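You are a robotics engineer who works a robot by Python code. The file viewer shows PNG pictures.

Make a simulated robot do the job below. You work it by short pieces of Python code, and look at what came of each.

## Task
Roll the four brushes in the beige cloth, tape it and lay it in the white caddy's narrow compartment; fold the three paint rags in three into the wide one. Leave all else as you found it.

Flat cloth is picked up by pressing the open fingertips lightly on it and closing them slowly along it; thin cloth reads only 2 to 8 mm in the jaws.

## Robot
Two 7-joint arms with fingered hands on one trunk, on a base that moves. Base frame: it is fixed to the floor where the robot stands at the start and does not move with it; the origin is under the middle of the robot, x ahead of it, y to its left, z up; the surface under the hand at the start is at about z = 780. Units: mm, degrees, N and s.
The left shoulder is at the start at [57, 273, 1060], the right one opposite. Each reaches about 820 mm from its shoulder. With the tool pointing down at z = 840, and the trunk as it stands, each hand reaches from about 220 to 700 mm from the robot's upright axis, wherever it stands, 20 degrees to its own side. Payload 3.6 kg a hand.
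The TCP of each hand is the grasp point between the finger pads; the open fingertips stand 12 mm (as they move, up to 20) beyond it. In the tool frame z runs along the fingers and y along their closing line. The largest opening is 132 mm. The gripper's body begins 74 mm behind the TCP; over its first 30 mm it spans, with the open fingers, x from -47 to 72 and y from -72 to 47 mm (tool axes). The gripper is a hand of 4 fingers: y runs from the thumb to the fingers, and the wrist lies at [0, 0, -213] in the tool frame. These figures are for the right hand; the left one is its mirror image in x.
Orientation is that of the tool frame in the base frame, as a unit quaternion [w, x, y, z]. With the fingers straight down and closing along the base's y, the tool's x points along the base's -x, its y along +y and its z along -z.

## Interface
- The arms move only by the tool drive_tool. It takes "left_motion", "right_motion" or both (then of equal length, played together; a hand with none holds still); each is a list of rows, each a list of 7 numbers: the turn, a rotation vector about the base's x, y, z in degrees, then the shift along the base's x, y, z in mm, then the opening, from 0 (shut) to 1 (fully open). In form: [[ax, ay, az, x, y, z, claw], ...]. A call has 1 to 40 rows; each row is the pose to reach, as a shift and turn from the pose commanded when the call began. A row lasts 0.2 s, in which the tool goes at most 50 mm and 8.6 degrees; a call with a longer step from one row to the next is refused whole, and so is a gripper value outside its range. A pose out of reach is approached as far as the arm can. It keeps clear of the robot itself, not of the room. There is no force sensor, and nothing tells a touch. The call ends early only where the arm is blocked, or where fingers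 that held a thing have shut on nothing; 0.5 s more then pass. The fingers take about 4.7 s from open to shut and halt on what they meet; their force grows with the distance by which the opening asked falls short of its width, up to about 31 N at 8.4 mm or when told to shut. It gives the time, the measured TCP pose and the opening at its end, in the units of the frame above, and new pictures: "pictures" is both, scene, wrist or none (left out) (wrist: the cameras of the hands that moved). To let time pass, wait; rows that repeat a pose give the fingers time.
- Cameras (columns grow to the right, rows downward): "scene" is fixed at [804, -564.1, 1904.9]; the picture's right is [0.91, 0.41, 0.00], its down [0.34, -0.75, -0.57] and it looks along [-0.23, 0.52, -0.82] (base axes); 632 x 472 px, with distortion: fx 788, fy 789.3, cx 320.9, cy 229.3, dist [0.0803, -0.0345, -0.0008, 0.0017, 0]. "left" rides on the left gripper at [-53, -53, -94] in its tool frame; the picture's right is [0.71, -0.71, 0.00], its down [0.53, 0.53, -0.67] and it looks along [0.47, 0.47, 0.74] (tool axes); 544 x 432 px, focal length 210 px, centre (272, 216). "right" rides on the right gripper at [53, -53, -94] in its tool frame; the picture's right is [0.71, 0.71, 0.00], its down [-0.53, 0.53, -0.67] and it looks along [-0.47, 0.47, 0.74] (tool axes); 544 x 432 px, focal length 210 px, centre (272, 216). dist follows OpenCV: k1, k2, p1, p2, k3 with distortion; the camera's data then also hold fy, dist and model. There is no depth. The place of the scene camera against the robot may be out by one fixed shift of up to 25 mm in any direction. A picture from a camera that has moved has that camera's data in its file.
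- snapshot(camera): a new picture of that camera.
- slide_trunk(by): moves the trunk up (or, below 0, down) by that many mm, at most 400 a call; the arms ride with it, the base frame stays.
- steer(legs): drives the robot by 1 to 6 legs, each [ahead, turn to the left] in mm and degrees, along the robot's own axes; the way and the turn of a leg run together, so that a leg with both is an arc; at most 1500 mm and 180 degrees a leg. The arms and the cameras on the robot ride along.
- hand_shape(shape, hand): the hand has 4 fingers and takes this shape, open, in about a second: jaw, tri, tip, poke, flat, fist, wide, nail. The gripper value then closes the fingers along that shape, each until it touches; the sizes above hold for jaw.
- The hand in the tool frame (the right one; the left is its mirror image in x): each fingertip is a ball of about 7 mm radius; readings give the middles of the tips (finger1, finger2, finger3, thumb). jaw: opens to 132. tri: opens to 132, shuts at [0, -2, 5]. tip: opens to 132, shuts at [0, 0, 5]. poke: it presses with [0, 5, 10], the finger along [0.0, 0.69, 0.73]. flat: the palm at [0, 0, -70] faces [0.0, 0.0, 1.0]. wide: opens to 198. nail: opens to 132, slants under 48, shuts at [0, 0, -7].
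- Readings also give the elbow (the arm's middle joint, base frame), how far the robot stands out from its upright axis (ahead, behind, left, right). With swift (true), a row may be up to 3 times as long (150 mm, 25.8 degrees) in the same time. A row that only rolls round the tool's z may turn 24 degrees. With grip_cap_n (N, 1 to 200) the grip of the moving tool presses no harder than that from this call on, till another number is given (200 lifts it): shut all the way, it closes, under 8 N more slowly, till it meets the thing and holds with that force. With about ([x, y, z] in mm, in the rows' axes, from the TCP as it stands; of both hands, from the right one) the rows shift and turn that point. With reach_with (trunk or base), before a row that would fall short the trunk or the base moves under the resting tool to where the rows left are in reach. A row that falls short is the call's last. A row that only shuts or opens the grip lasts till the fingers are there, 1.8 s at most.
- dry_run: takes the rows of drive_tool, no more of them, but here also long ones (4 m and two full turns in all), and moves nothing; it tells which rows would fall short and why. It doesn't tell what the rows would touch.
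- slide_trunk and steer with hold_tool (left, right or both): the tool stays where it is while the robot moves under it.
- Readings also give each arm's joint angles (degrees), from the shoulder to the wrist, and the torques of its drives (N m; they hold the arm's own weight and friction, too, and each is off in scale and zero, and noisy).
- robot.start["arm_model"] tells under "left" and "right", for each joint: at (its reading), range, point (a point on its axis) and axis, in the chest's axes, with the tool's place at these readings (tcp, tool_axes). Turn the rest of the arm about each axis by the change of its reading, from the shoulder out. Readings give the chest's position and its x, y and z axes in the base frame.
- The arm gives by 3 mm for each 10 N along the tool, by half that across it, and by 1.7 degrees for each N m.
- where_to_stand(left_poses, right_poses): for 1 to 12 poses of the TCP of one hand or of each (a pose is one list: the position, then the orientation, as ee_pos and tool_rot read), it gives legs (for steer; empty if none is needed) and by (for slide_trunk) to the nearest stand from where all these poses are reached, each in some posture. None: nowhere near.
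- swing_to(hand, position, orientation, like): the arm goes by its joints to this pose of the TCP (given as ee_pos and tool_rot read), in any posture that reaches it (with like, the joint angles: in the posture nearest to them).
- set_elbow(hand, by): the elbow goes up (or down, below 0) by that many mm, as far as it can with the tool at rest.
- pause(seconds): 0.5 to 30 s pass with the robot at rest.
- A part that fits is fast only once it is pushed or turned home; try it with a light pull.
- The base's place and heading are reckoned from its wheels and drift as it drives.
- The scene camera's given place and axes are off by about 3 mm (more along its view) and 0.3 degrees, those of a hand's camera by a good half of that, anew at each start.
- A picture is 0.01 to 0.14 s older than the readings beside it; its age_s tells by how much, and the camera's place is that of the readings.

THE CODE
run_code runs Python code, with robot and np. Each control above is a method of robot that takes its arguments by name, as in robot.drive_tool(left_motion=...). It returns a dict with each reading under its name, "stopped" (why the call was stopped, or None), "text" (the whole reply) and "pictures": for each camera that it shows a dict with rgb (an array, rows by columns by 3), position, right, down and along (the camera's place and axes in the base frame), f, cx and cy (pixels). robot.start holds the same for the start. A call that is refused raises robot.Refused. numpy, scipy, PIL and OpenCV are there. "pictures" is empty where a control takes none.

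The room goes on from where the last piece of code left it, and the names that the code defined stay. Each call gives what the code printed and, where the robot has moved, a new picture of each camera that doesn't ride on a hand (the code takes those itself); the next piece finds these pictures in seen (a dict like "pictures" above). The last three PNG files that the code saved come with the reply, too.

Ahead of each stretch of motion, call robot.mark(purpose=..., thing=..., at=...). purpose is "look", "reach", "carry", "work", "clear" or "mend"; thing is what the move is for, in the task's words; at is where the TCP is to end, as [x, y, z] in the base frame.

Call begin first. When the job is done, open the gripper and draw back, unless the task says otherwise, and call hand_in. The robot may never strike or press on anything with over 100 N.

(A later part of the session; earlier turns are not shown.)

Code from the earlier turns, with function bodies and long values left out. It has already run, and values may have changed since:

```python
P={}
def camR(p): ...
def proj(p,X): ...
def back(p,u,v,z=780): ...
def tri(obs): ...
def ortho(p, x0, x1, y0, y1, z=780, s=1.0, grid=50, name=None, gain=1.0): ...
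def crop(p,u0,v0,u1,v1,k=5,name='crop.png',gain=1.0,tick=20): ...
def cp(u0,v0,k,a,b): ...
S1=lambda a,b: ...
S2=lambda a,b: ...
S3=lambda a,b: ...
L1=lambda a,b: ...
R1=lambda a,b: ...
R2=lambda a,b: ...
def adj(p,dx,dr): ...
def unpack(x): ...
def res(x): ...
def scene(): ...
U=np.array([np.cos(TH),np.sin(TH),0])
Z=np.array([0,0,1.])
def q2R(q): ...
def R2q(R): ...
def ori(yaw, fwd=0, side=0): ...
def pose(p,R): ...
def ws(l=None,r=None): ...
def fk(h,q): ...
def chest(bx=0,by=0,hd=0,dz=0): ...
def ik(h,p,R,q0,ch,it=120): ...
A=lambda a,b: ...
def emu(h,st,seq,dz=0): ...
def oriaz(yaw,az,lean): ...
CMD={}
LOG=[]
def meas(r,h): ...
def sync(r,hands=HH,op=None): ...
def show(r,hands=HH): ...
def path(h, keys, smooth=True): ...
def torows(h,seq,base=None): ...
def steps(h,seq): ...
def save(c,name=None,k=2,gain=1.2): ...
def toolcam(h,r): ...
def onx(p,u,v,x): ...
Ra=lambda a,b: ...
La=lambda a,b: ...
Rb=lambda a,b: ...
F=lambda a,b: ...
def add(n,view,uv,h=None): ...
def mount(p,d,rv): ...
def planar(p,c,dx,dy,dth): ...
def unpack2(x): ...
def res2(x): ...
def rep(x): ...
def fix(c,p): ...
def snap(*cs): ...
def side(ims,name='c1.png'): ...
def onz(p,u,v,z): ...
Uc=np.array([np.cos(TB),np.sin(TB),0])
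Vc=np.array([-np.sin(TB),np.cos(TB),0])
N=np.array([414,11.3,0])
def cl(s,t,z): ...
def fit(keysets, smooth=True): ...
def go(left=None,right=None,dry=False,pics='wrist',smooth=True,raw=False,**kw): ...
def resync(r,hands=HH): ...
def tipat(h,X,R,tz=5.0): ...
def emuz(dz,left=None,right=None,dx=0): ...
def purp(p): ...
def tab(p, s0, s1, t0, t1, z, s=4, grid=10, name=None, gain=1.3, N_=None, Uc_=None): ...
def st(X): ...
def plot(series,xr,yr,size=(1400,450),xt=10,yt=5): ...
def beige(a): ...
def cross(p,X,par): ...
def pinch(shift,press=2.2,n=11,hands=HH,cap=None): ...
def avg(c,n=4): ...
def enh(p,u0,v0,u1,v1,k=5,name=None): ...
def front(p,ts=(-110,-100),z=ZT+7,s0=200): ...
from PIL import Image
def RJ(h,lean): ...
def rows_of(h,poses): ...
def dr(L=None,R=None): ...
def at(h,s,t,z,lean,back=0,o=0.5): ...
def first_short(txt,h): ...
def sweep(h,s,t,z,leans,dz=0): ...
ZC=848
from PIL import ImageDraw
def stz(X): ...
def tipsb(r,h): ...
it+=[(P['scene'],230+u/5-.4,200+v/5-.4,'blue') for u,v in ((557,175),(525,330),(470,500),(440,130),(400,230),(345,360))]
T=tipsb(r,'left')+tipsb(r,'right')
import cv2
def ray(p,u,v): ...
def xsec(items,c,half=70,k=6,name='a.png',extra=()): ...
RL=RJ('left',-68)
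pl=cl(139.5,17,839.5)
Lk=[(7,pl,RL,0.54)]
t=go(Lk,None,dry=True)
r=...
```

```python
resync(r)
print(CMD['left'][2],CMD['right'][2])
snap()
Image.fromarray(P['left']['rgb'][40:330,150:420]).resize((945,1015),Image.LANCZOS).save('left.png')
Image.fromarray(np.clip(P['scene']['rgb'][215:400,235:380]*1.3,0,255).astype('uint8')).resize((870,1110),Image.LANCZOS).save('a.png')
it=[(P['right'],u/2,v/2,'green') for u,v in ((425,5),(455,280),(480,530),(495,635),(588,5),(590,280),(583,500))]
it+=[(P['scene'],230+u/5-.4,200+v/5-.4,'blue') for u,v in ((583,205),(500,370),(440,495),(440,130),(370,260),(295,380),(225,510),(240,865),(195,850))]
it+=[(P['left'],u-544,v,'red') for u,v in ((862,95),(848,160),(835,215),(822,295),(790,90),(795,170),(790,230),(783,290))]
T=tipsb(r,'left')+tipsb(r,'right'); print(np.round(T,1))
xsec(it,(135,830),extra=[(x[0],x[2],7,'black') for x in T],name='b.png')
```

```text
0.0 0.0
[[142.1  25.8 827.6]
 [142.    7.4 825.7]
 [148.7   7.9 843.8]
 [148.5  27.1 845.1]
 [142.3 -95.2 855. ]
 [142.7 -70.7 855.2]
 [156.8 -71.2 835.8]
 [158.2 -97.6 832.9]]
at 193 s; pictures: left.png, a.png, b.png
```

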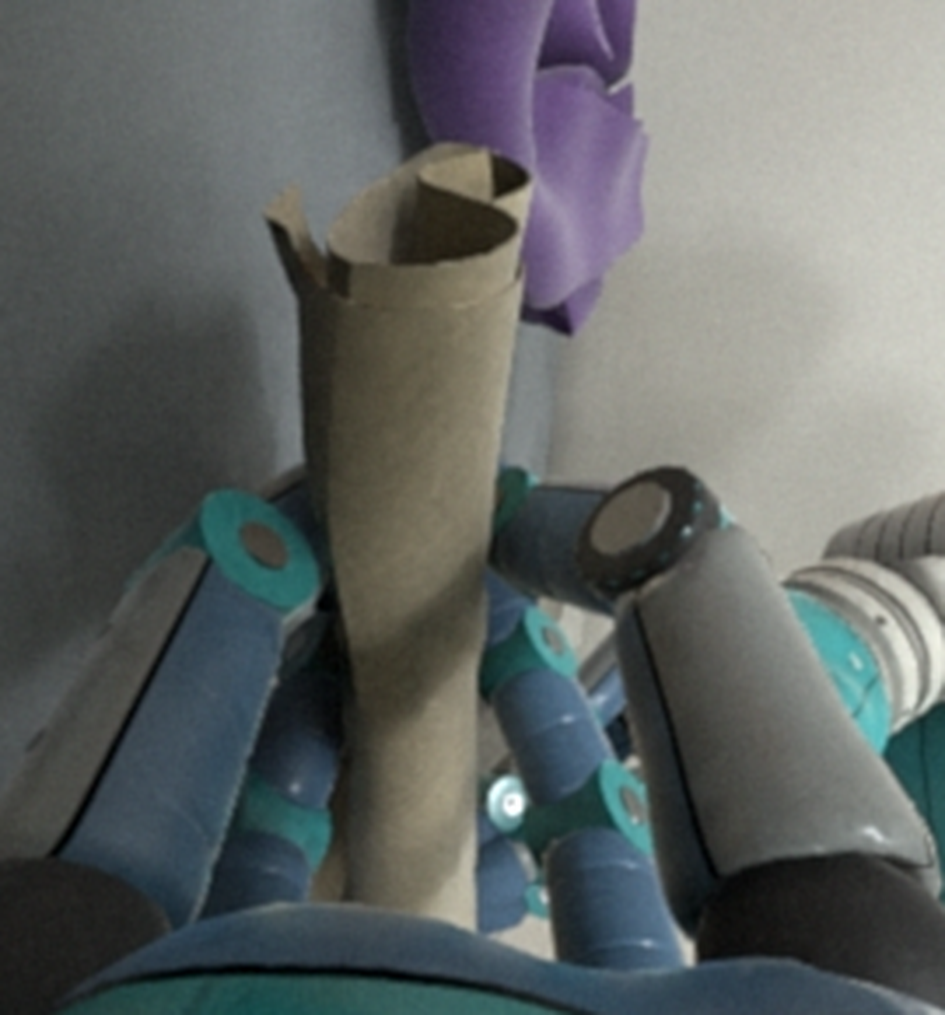

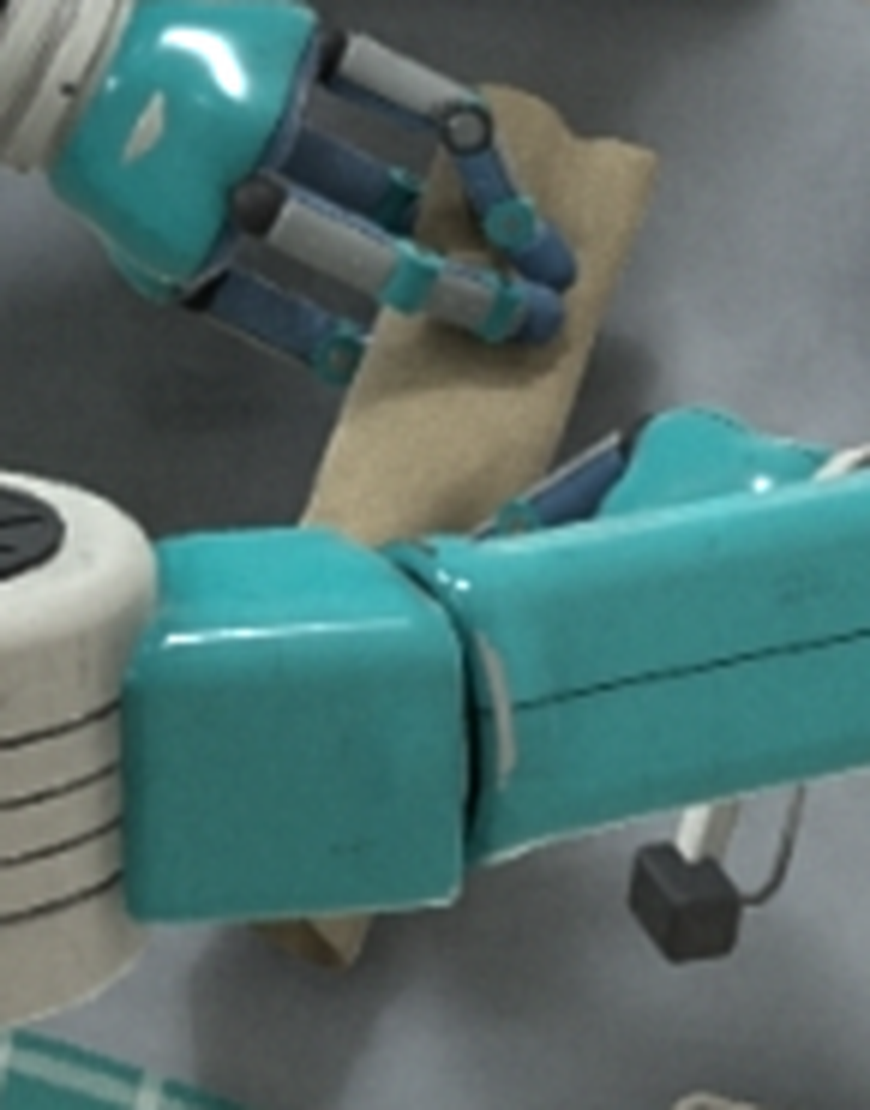

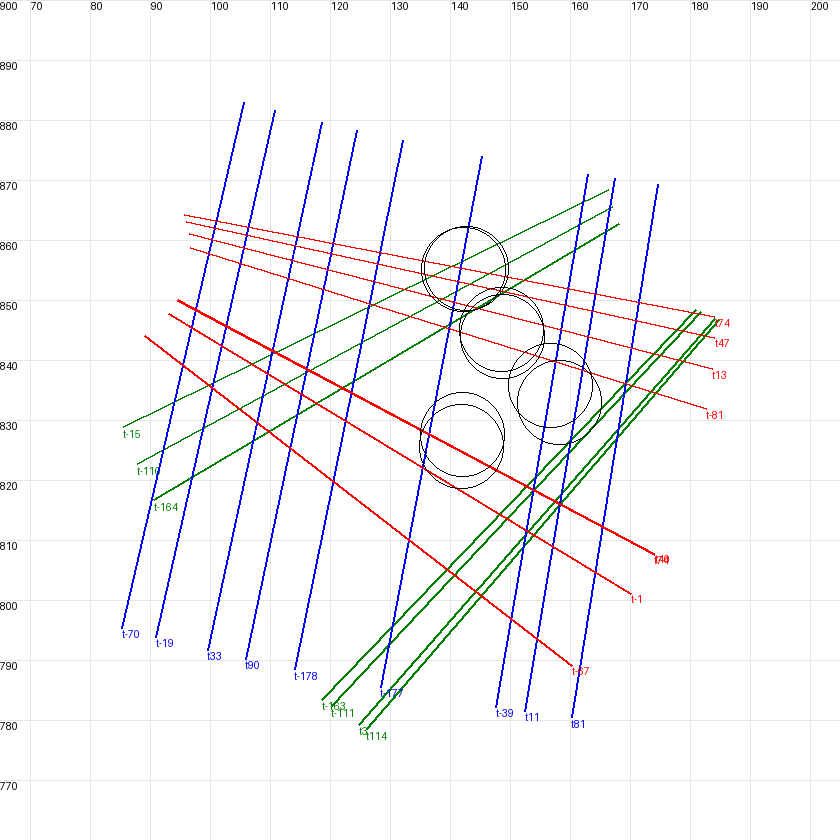

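```python
robot.mark(purpose='work',thing='beige cloth with the brushes',at=[float(x) for x in cl(112,28,830)])
a1=at('right',152,-92,ZC+8,48,35); a2=at('right',145,-135,905,10); a3=at('right',125,-135,900,-15)
Rk=[(4,a1[0],a1[1],0.35),(7,a2[0],a2[1],0.45),(6,a3[0],a3[1],0.45)]
l1=at('left',138,17,840,-64); l2=at('left',112,28,833,0)
Lk=[(4,l1[0],l1[1],0.0),(13,l2[0],l2[1],0.0)]
t=go(Lk,Rk,dry=True)
if t.startswith('every'):
    r=go(Lk,Rk,pics='none')
    snap()
    Image.fromarray(P['left']['rgb']).resize((1088,864),Image.LANCZOS).save('left.png')
    Image.fromarray(np.clip(P['right']['rgb']*1.4,0,255).astype('uint8')).resize((1088,864),Image.LANCZOS).save('right.png')
```

```text
17 rows {'left': (np.float64(3.7), np.float64(4.9)), 'right': (np.float64(14.0), np.float64(5.4))}
right hand would fall short: row 2, 3 (row 2: joint 5, 6 at its end (1 is at the shoulder); short by 8.0 mm and 1.0 degrees; another posture of the arm reaches the last pose; with reach_with the robot looks for a place from which the rows are in reach)
left fingertips at the last pose, as now bent (base frame): [[515.0, 57.0, 824.0], [515.0, 43.0, 826.0], [529.0, 46.0, 826.0], [527.0, 59.0, 827.0]]
right fingertips at the last pose, as now bent (base frame): [[553.0, -113.0, 890.0], [552.0, -106.0, 891.0], [560.0, -104.0, 892.0], [559.0, -112.0, 896.0]]
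at 193 s; pictures: scene
```

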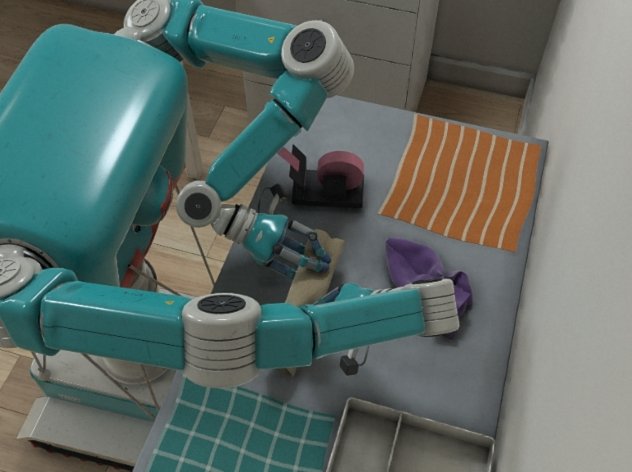

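```python
a1=at('right',158,-90,ZC+20,40,12)
Rk=[(4,a1[0],a1[1],0.1),(7,a2[0],a2[1],0.35),(6,a3[0],a3[1],0.45)]
t=go(Lk,Rk,dry=True)
if t.startswith('every'):
    r=go(Lk,Rk,pics='none')
    snap()
    Image.fromarray(P['left']['rgb']).resize((1088,864),Image.LANCZOS).save('left.png')
    Image.fromarray(np.clip(P['right']['rgb']*1.4,0,255).astype('uint8')).resize((1088,864),Image.LANCZOS).save('right.png')
```

```text
17 rows {'left': (np.float64(3.7), np.float64(4.9)), 'right': (np.float64(10.7), np.float64(4.3))}
every row is in reach
left fingertips at the last pose, as now bent (base frame): [[515.0, 57.0, 824.0], [515.0, 43.0, 826.0], [529.0, 46.0, 826.0], [527.0, 59.0, 827.0]]
right fingertips at the last pose, as now bent (base frame): [[553.0, -113.0, 890.0], [552.0, -106.0, 891.0], [560.0, -104.0, 892.0], [559.0, -112.0, 896.0]]
t 198.8 stopped None
left pos [522.2  51.3 832.5] d [ 0.  -0.3 -0.5] rot err [-0.3  0.2 -0.2] w 0.0 q [104.  25. -66.  93. -83.  97. 134.] tq [13.56, 3.88, 5.86, -0.92, 0.24, -0.12, 0.11]
   tips [[-8.8, -0.1, 9.8], [-0.7, 9.8, 6.7], [9.1, -0.2, 6.9], [0.1, -8.3, 6.0]]
right pos [ 553.1 -108.7  900.1] d [-0.2  0.2  0.1] rot err [-0.   0.1 -0.2] w 58.5 q [ 148.   67. -117.  125.  113.  -64.  -59.] tq [10.04, -0.97, 2.46, -3.3, -0.08, -0.03, 0.01]
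   tips [[36.7, -0.2, 6.1], [0.2, 35.8, 4.5], [-36.2, 0.2, 5.7], [-0.1, -35.3, 5.2]]
at 199 s; pictures: scene, left.png, right.png
```

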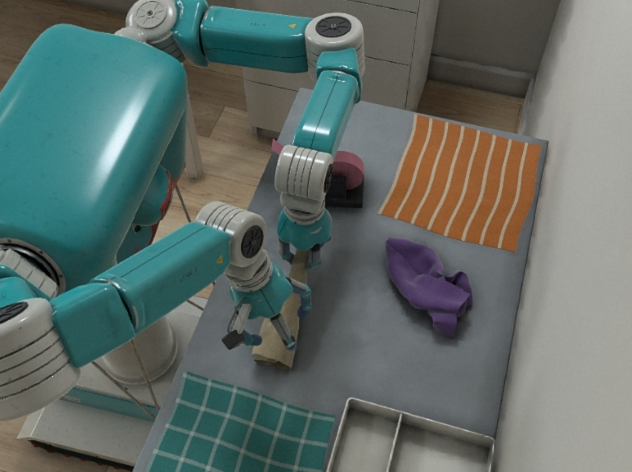

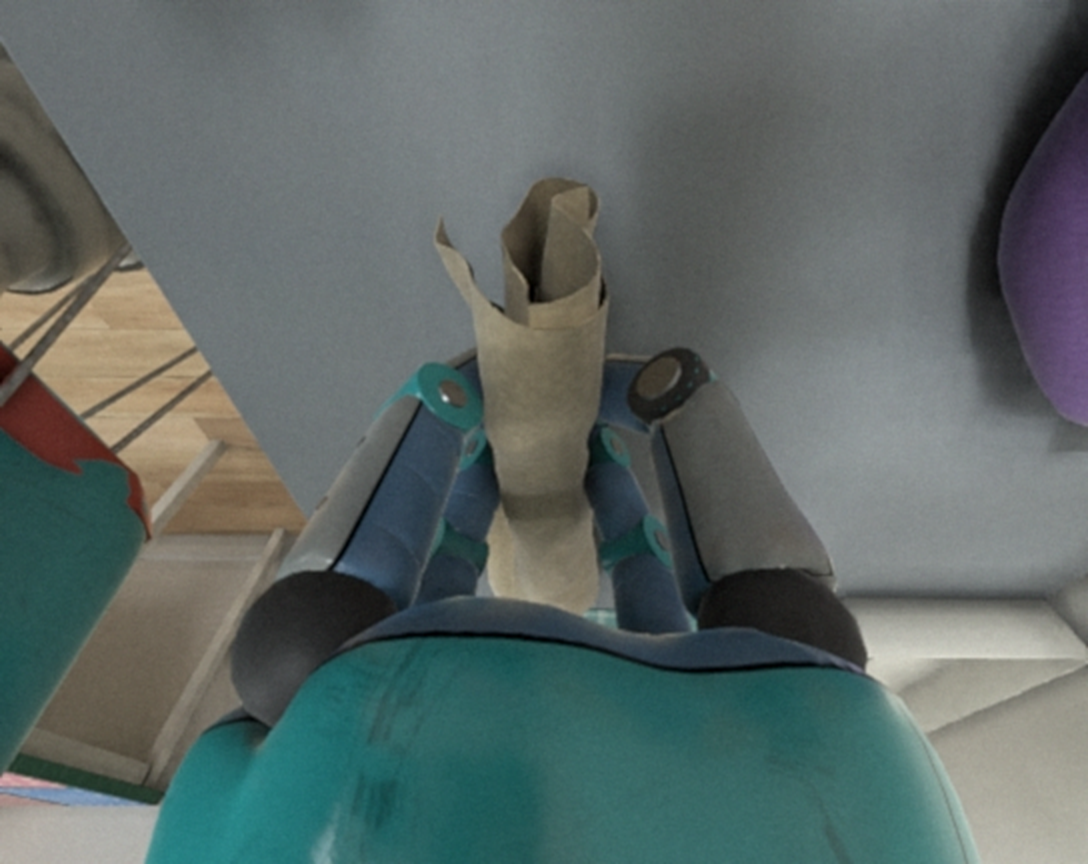

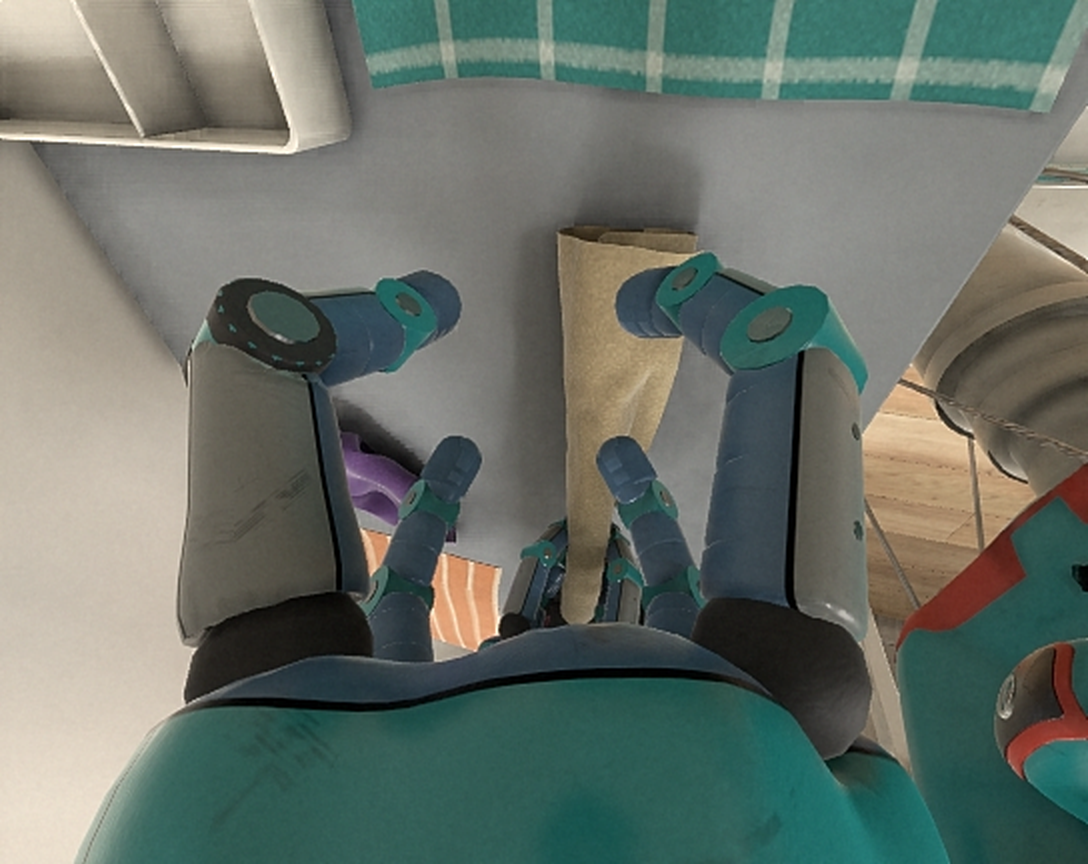

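```python
def zoom(c,u0,v0,u1,v1,k,name,gain=1.0,n=1):
    p=P[c]
    im=p['rgb'].astype(float)
    if n>1: im=np.mean([robot.snapshot(camera=c)['pictures'][c]['rgb'].astype(float) for _ in range(n)],0)
    I=Image.fromarray(np.clip(im[v0:v1,u0:u1]*gain,0,255).astype('uint8')).resize(((u1-u0)*k,(v1-v0)*k),Image.LANCZOS)
    d=ImageDraw.Draw(I)
    for u in range((u0//10+1)*10,u1,10): d.line([((u-u0+.5)*k,0),((u-u0+.5)*k,6)],fill='yellow'); d.text(((u-u0+.5)*k-8,7),str(u),fill='yellow') if u%20==0 else None
    for v in range((v0//10+1)*10,v1,10): d.line([(0,(v-v0+.5)*k),(6,(v-v0+.5)*k)],fill='yellow'); d.text((8,(v-v0+.5)*k-5),str(v),fill='yellow') if v%20==0 else None
    if name: I.save(name)
    return I
zoom('right',240,95,380,325,4,'a.png',1.6)
zoom('scene',235,240,335,385,7,'b.png',1.4)
```

```text
at 199 s; pictures: a.png, b.png
```

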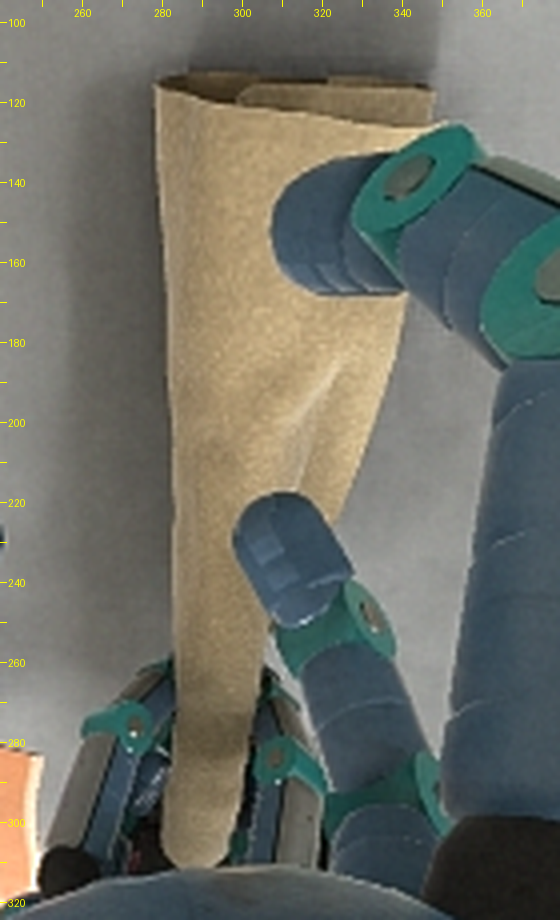

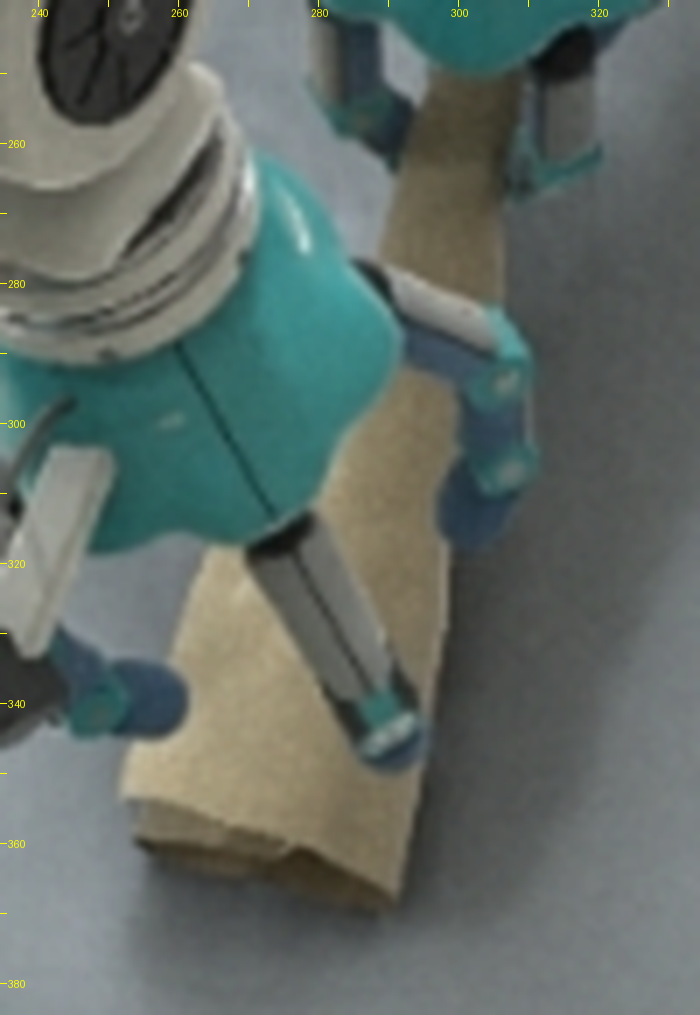

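```python
for a,b in (((278.5,116),(291.5,368)),((347.5,117),(253.5,359.5)),((349,125),(252,353)),((299,117.5),(278,361))):
    X=tri([(P['right'],*a),(P['scene'],*b)]); 
    X0=X[0] if isinstance(X,tuple) else X
    print(X, np.round(stz(X0),1))
it=[(P['right'],u,v,'green') for u,v in ((280,160),(282,200),(283,250),(281,300),(340,175),(323,225),(305,260),(301,290))]
it+=[(P['scene'],u,v,'blue') for u,v in ((296,345),(298.5,322),(306,275),(308,255),(259,332),(264,319),(289,275),(295,252))]
it+=[(P['left'],u/2,v/2,'red') for u,v in ((605,300),(592,450),(597,580),(478,340),(495,480),(488,580),(438,230))]
T=tipsb(r,'left')
xsec(it,(110,825),extra=[(x[0],x[2],7,'black') for x in T],name='b.png')
```

```text
(array([ 577.4, -119.5,  793.5]), array([0.3, 0.3])) [ 147.8 -148.2  793.5]
(array([ 519.1, -131.8,  797.6]), array([0.3, 0.3])) [  88.5 -153.9  797.6]
(array([ 519.1, -133.6,  823.1]), array([0., 0.])) [  88.3 -155.7  823.1]
(array([ 557.5, -126.2,  811.2]), array([1.3, 1.3])) [ 127.3 -152.6  811.2]
at 199 s; pictures: b.png
```

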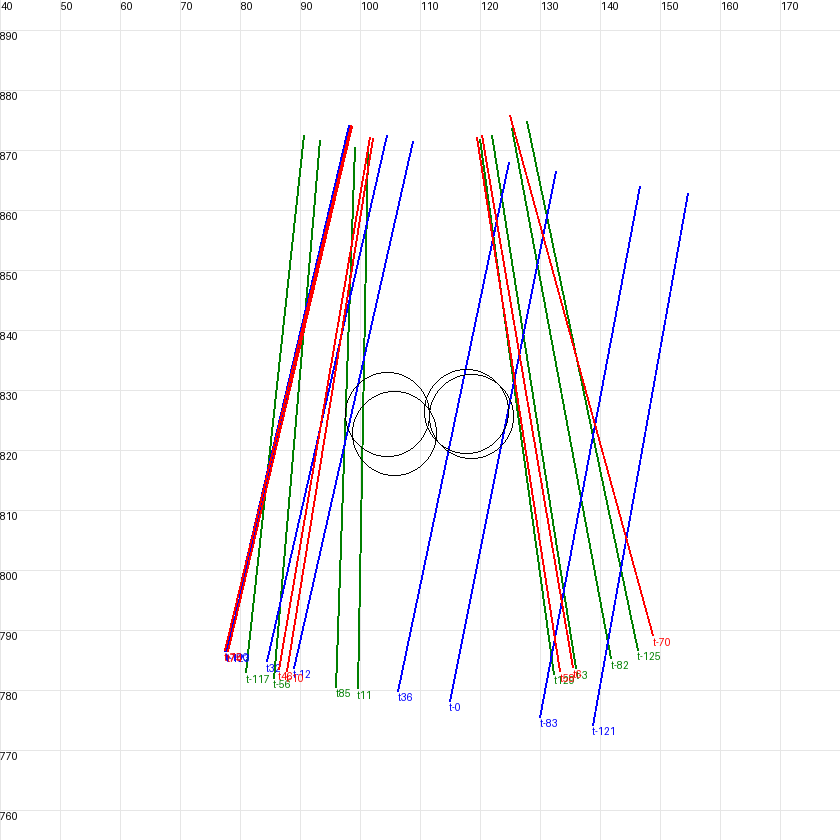

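```python
l1=at('left',112,30,826,26); l2=at('left',114,32,803.5,45)
a1=at('right',119,-95,868,-4); a2=at('right',118,-80,846,0)
robot.mark(purpose='work',thing='beige cloth with the brushes',at=[float(x) for x in l2[0]])
Lk=[(5,l1[0],l1[1],0.0),(6,l2[0],l2[1],0.0)]
Rk=[(6,a1[0],a1[1],0.68),(5,a2[0],a2[1],0.84)]
t=go(Lk,Rk,dry=True)
if t.startswith('every'):
    r=go(Lk,Rk,pics='none')
    snap()
    Image.fromarray(P['left']['rgb']).resize((1088,864),Image.LANCZOS).save('left.png')
    Image.fromarray(np.clip(P['right']['rgb']*1.4,0,255).astype('uint8')).resize((1088,864),Image.LANCZOS).save('right.png')
```

```text
11 rows {'left': (np.float64(4.9), np.float64(5.2)), 'right': (np.float64(10.3), np.float64(1.8))}
every row is in reach
left fingertips at the last pose, as now bent (base frame): [[512.0, 61.0, 801.0], [515.0, 47.0, 803.0], [524.0, 49.0, 794.0], [523.0, 61.0, 795.0]]
right fingertips at the last pose, as now bent (base frame): [[518.0, -84.0, 841.0], [512.0, -33.0, 842.0], [562.0, -27.0, 841.0], [569.0, -77.0, 842.0]]
t 202.1 stopped None
left pos [523.7  55.6 804.7] d [-0.  -0.2  1.2] rot err [-0.2  0.1 -0.1] w 0.0 q [102.  11. -77.  47. -49. 113. 106.] tq [15.03, 3.69, 2.98, -0.04, 0.13, 0.03, 0.18]
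   tips [[-8.8, -0.1, 9.8], [-0.7, 9.8, 6.7], [9.1, -0.2, 6.9], [0.1, -8.3, 6.0]]
right pos [540.5 -55.2 845.8] d [ 0.3 -0.2 -0.2] rot err [ 0.2  0.2 -0.2] w 110.4 q [ 137.   53. -113.  114.  125.  -64.  -63.] tq [13.31, 3.04, 2.73, -2.22, 0.07, 0.07, -0.02]
   tips [[62.0, -0.1, 6.2], [0.1, 62.1, 6.1], [-61.2, 0.3, 6.5], [0.9, -62.3, 5.0]]
at 202 s; pictures: scene, left.png, right.png
```

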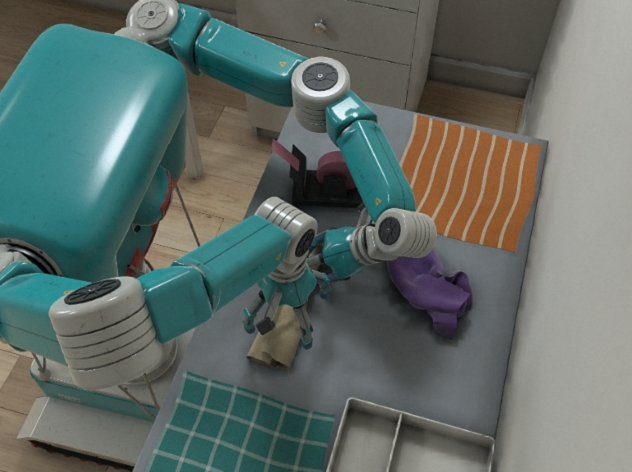

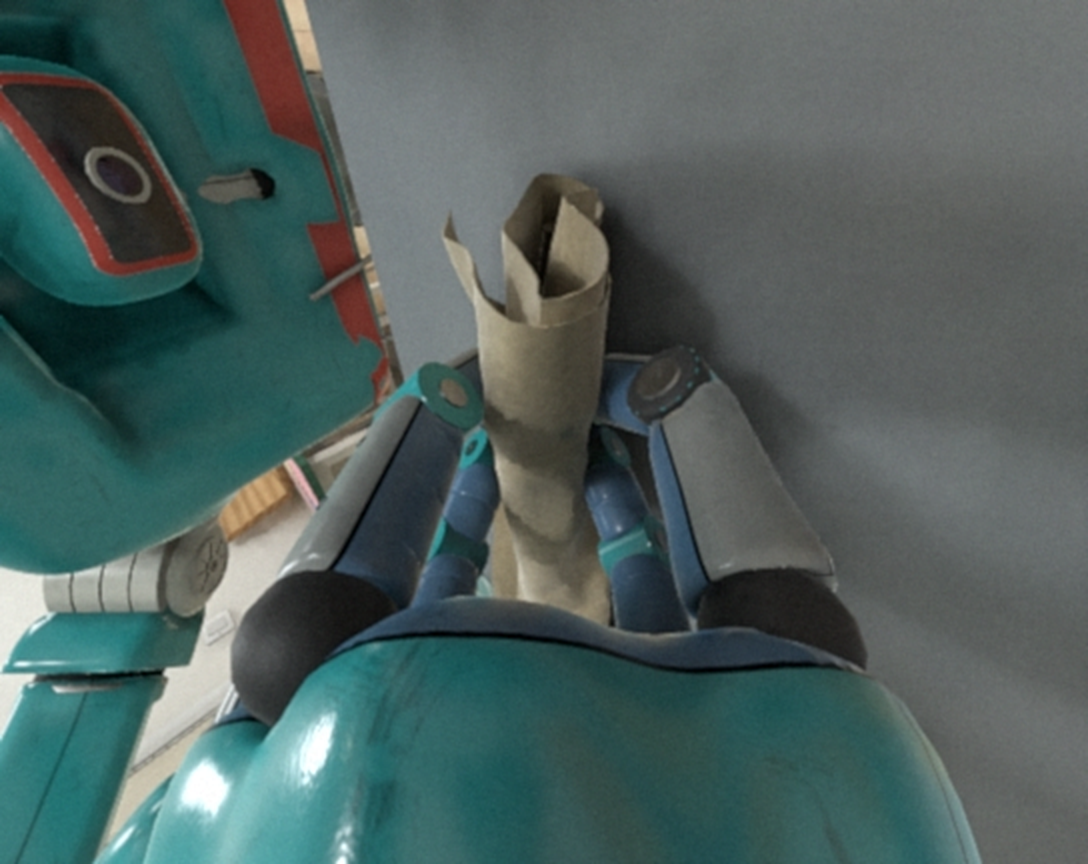

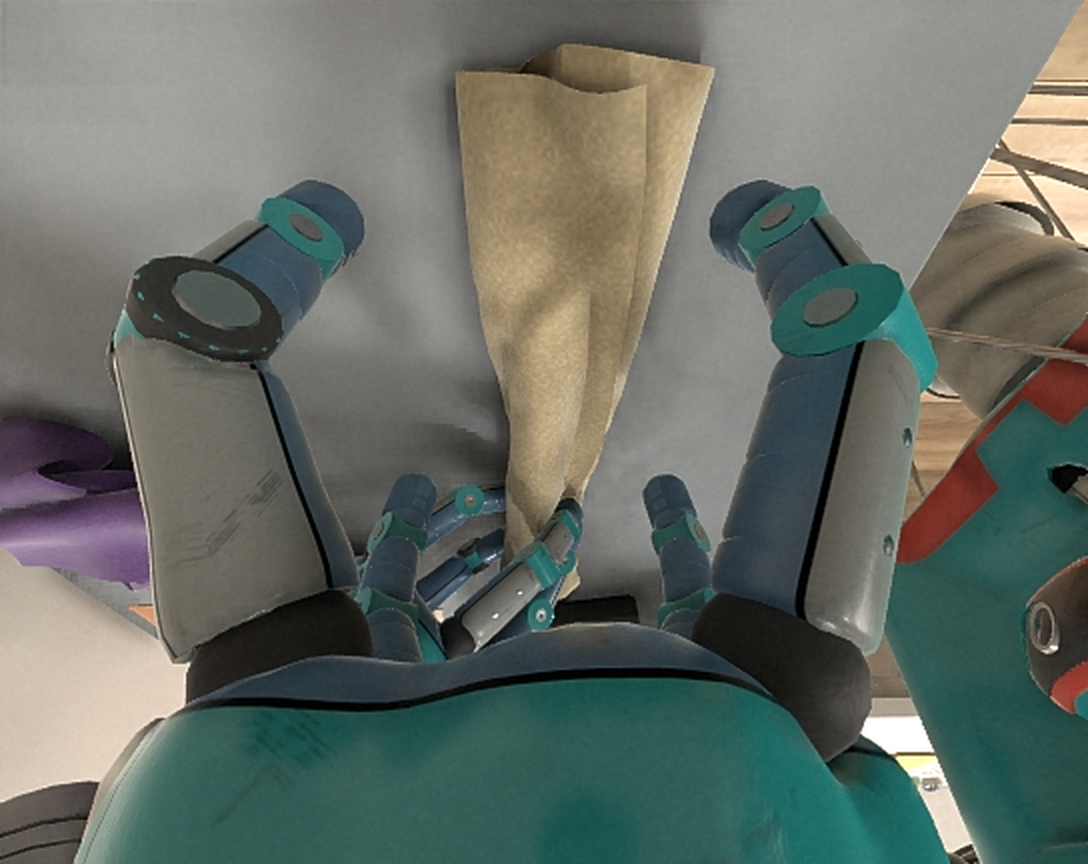

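```python
a=tab(P['right'],50,180,-170,60,795,s=4,grid=10,name='a.png',gain=1.5)
zoom('right',215,10,370,310,3,'b.png',1.5)
zoom('scene',235,290,335,385,8,'c.png',1.4)
```

```text
at 202 s; pictures: a.png, b.png, c.png
```

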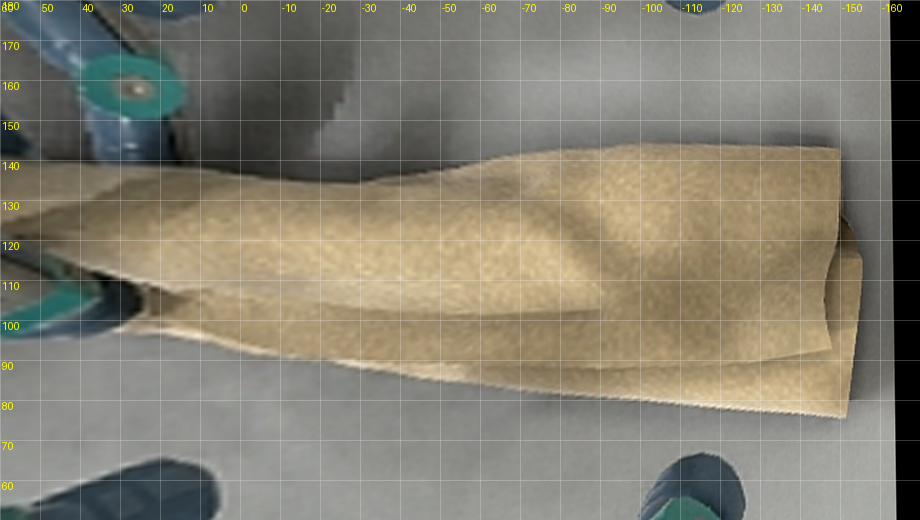

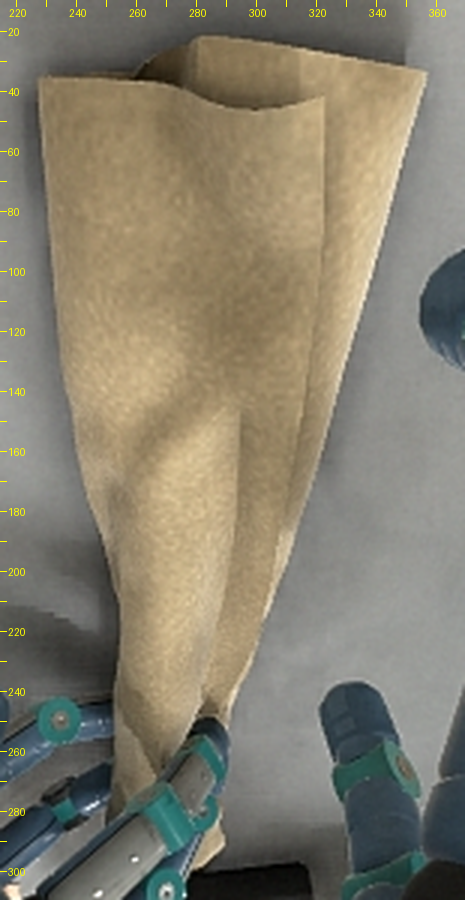

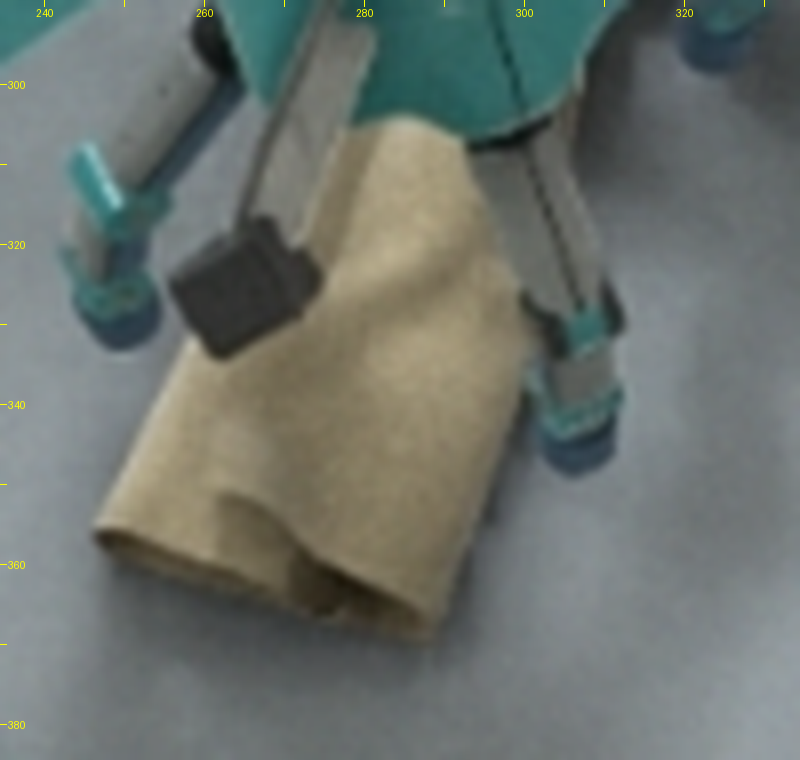

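```python
a=at('right',120,-66,815,0)
robot.mark(purpose='reach',thing='rolled beige cloth',at=[float(x) for x in a[0]])
Rk=[(6,cl(119,-72,838),a[1],0.5),(9,a[0],a[1],0.2)]
t=go(None,Rk,dry=True)
if t.startswith('every'):
    r=go(None,Rk,pics='none'); show(r,('left',))
    snap()
    side([Image.fromarray(P['left']['rgb']),Image.fromarray(np.clip(P['right']['rgb']*1.4,0,255).astype('uint8'))],'c.png')
```

```text
15 rows {'right': (np.float64(3.2), np.float64(0.0))}
every row is in reach
right fingertips at the last pose, as now bent (base frame): [[503.0, -90.0, 810.0], [492.0, -3.0, 810.0], [578.0, 7.0, 810.0], [590.0, -79.0, 811.0]]
t 206.1 stopped None
right pos [540.2 -41.  815.1] d [-0.4 -0.1  0.1] rot err [ 0.2  0.2 -0.2] w 26.5 q [ 135.   49. -115.  114.  122.  -59.  -61.] tq [13.52, 3.01, 2.49, -2.43, -0.11, 0.01, 0.04]
   tips [[16.9, 0.8, 3.8], [-0.3, 17.4, 4.2], [-15.7, 0.4, 4.2], [-0.2, -17.8, 3.7]]
t 206.1 stopped None
left pos [523.6  55.7 804.5] d [-0.1 -0.1  1. ] rot err [-0.2  0.   0. ] w 0.0 q [102.  11. -77.  48. -49. 113. 106.] tq [14.49, 4.17, 2.98, -0.31, 0.2, 0.12, 0.1]
   tips [[-8.8, -0.1, 9.8], [-0.7, 9.8, 6.7], [9.1, -0.2, 6.9], [0.2, -9.4, 6.3]]
at 206 s; pictures: scene, c.png
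```

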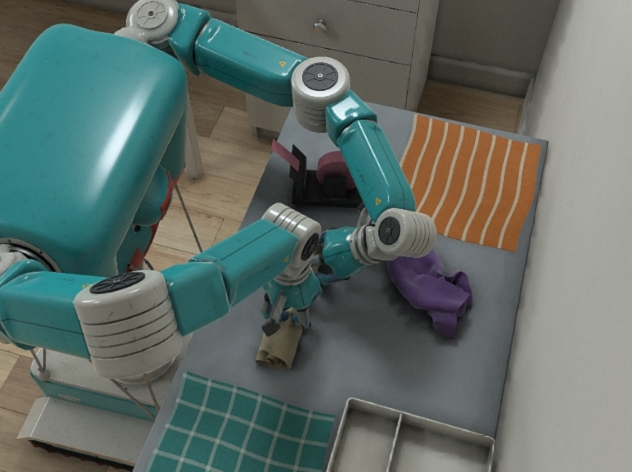

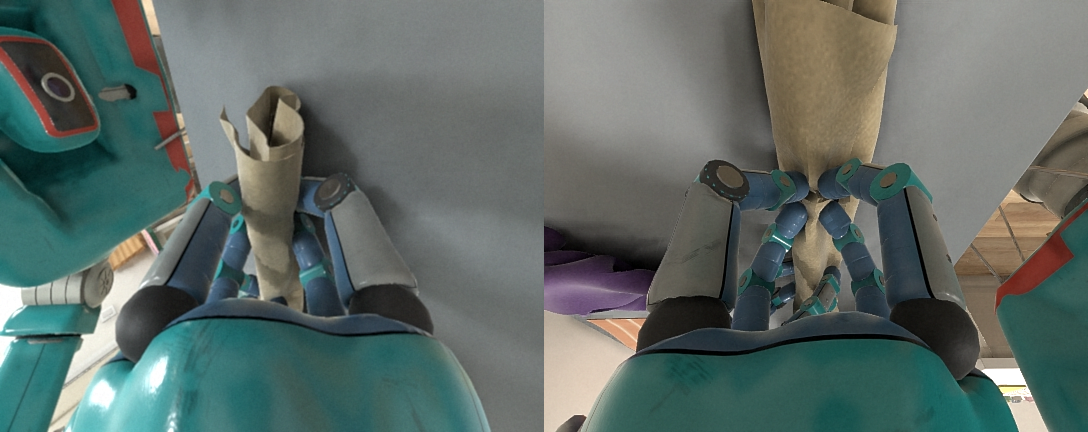

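```python
k1=at('left',118,32,809.5,45); k2=at('left',140,33,818,40); k3=at('left',162,36,842,27); k4=at('left',135,45,888,3)
robot.mark(purpose='clear',thing='rolled beige cloth',at=[float(x) for x in k4[0]])
Lk=[(4,k1[0],k1[1],0.16),(6,k2[0],k2[1],0.4),(4,k3[0],k3[1],0.5),(5,k4[0],k4[1],0.5)]
t=go(Lk,None,dry=True)
if t.startswith('every'):
    r=go(Lk,None,pics='none'); show(r,('right',))
    snap()
    Image.fromarray(P['left']['rgb']).resize((1088,864),Image.LANCZOS).save('left.png')
    Image.fromarray(np.clip(P['right']['rgb']*1.4,0,255).astype('uint8')).resize((1088,864),Image.LANCZOS).save('right.png')
    a=tab(P['left'],50,180,-120,140,795,s=4,grid=10,name='a.png',gain=1.2)
```

```text
19 rows {'left': (np.float64(14.9), np.float64(4.8))}
every row is in reach
left fingertips at the last pose, as now bent (base frame): [[535.0, 76.0, 879.0], [536.0, 63.0, 881.0], [550.0, 65.0, 880.0], [548.0, 78.0, 881.0]]
t 210.9 stopped None
left pos [542.9  71.2 887.9] d [-0.2  0.1 -0.1] rot err [-0.1 -0.1  0. ] w 64.7 q [119.  31. -79.  85. -65.  91. 122.] tq [12.94, 4.24, 5.1, -2.11, 0.24, 0.11, 0.09]
   tips [[-39.3, 0.5, 5.4], [0.0, 38.8, 5.8], [39.9, -0.2, 4.8], [0.2, -38.9, 4.9]]
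t 210.9 stopped None
right pos [540.6 -40.9 814.8] d [-0.   0.  -0.2] rot err [ 0.2  0.2 -0.2] w 25.4 q [ 135.   49. -115.  114.  122.  -59.  -61.] tq [14.28, 3.57, 2.74, -2.06, 0.01, -0.01, 0.05]
   tips [[19.6, 0.0, 5.3], [-0.2, 20.4, 5.8], [-18.4, -0.1, 4.9], [0.1, -19.8, 5.7]]
at 211 s; pictures: scene, left.png, right.png, a.png
```

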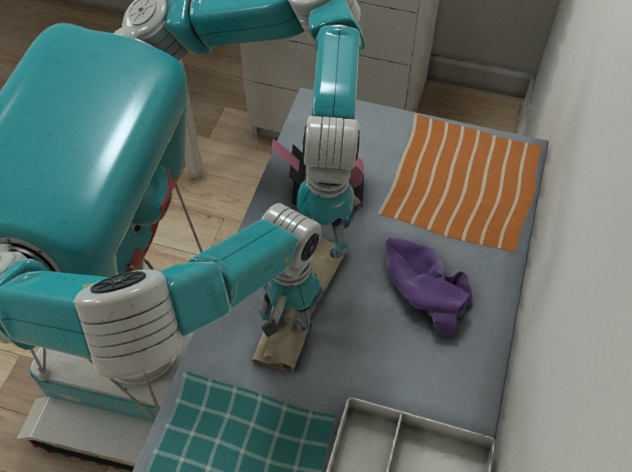

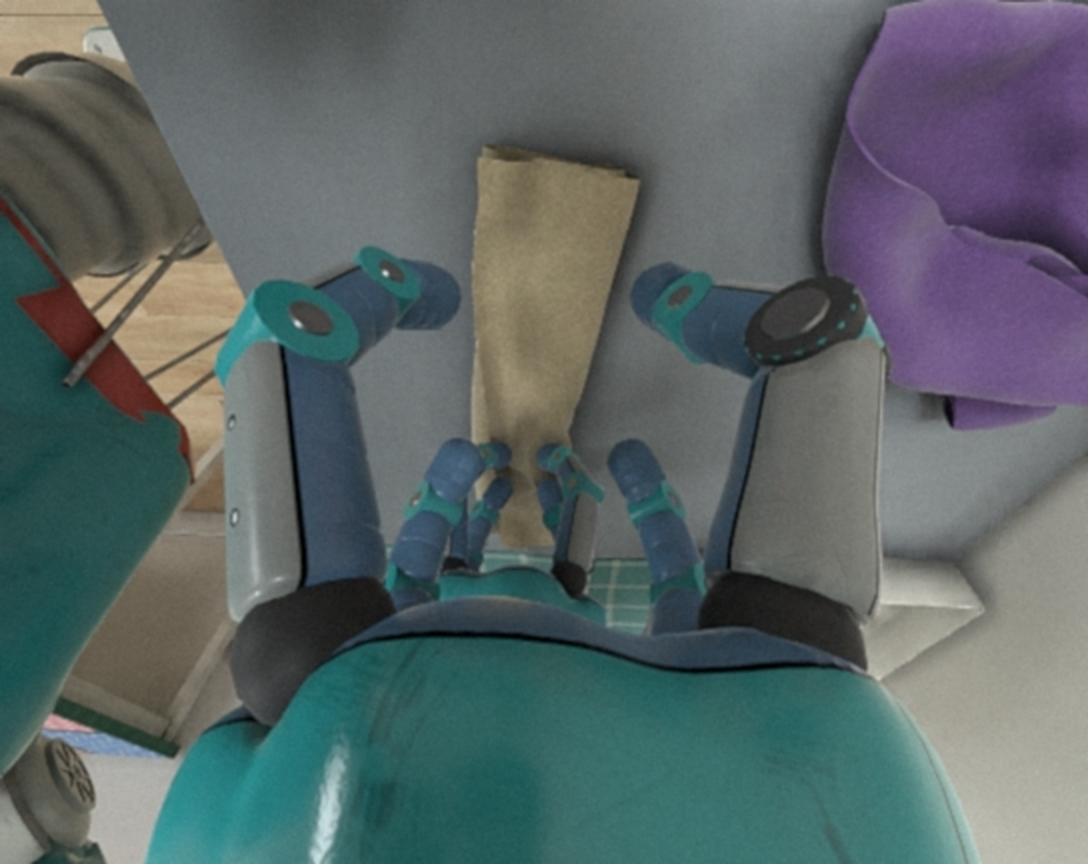

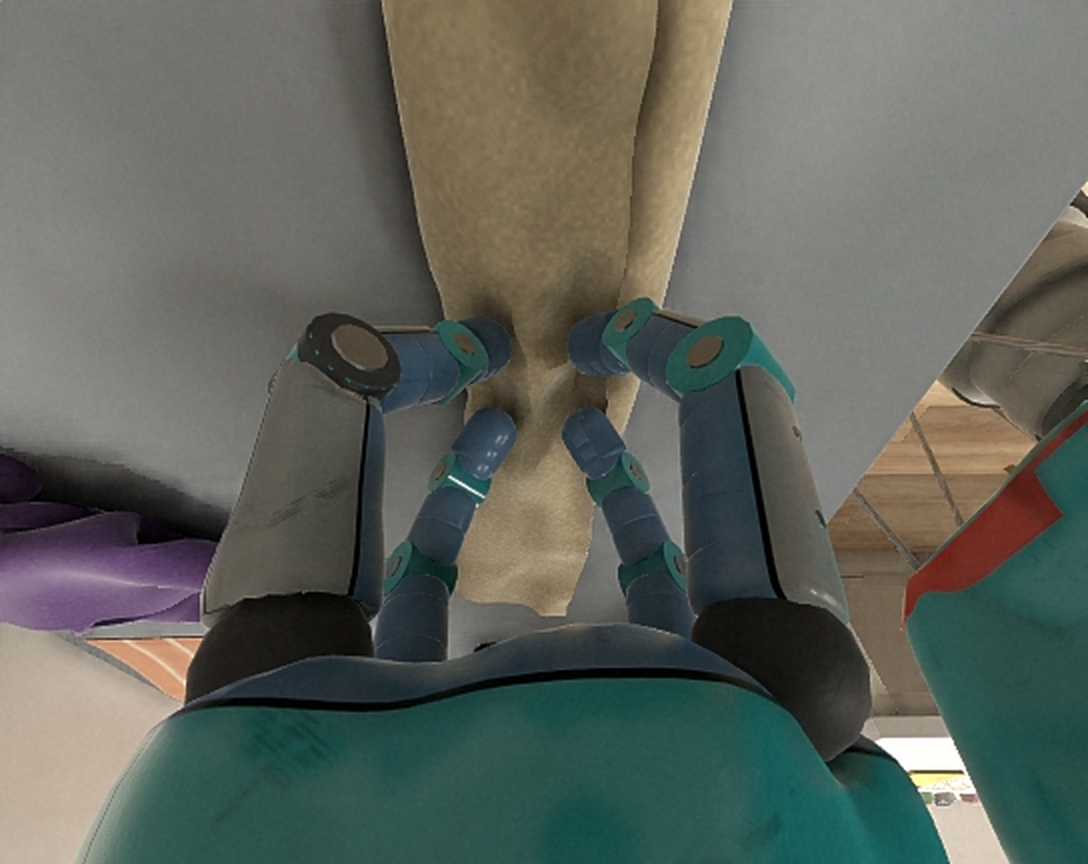

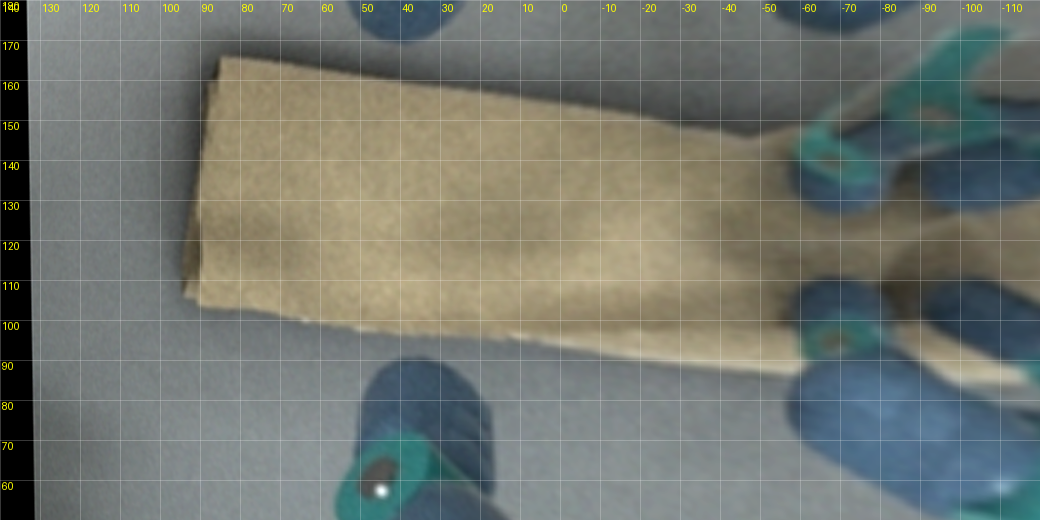

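```python
TE=np.array([399.8,187.5,907.0]); td=np.array([-0.579,-0.216,0.786]); td/=np.linalg.norm(td)
def RB(h,az,lean,yaw=None):
    # hand in jaw-45 attitude for a roll whose forward direction has azimuth az; lean>0: wrist forward
    y=(yaw if yaw is not None else (135 if h=='left' else 45))+az
    return oriaz(y,az,-lean)
print(np.degrees((RB('right',7.4,30)*RJ('right',30).inv()).as_rotvec()))
AZ=0.4
pg=cl(119,-30,795.5)
for yaw in (135,45):
  for lean in (25,32,38):
    Rt=RB('left',20.5,-lean,yaw); zt=Rt.apply([0,0,1])
    g=TE-td*9-zt*5
    Ls=[(np.array([480,130,960.]),RB('left',14,-10,yaw),0.3),(g-zt*40,Rt,0.3),(g-zt*40,Rt,0.3),(g,Rt,0.3),(g+td*30,Rt,0.0)]
    Rs=[(CMD['right'][0]+Z*25,CMD['right'][1],0.5),(pg+Z*25,RB('right',AZ,0),0.8),(pg,RB('right',AZ,0),0.8),(pg+Z*25,RB('right',AZ,48),0),(pg+Z*55+U*35,RB('right',AZ,25),0)]
    print(yaw,lean,dr(Ls,Rs).split('left fingertips')[0])
```

```text
[-0.19842265 -0.02506661  0.05358943]
135 25 every row is in reach

135 32 left hand would fall short: row 4, 5 (row 4: joint 4, 7 at its end (1 is at the shoulder); short by 27.0 mm and 0.0 degrees; another posture of the arm reaches the last pose; with reach_with the robot looks for a place from which the rows are in reach)

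135 38 left hand would fall short: row 2, 3, 4, 5 (row 2: joint 4, 7 at its end (1 is at the shoulder); short by 11.0 mm and 2.0 degrees; the last pose is in reach with the trunk moved by -50.0 mm; with reach_with the robot looks for a place from which the rows are in reach)

45 25 every row is in reach

45 32 left hand would fall short: row 4 (row 4: joint 4, 6 at its end (1 is at the shoulder); short by 15.0 mm and 0.0 degrees; another posture of the arm reaches the last pose; with reach_with the robot looks for a place from which the rows are in reach)

45 38 left hand would fall short: row 2, 3, 4, 5 (row 2: joint 4 at its end (1 is at the shoulder); short by 9.0 mm and 2.0 degrees; the last pose is in reach with the trunk moved by -50.0 mm; with reach_with the robot looks for a place from which the rows are in reach)
at 211 s; pictures: scene
```

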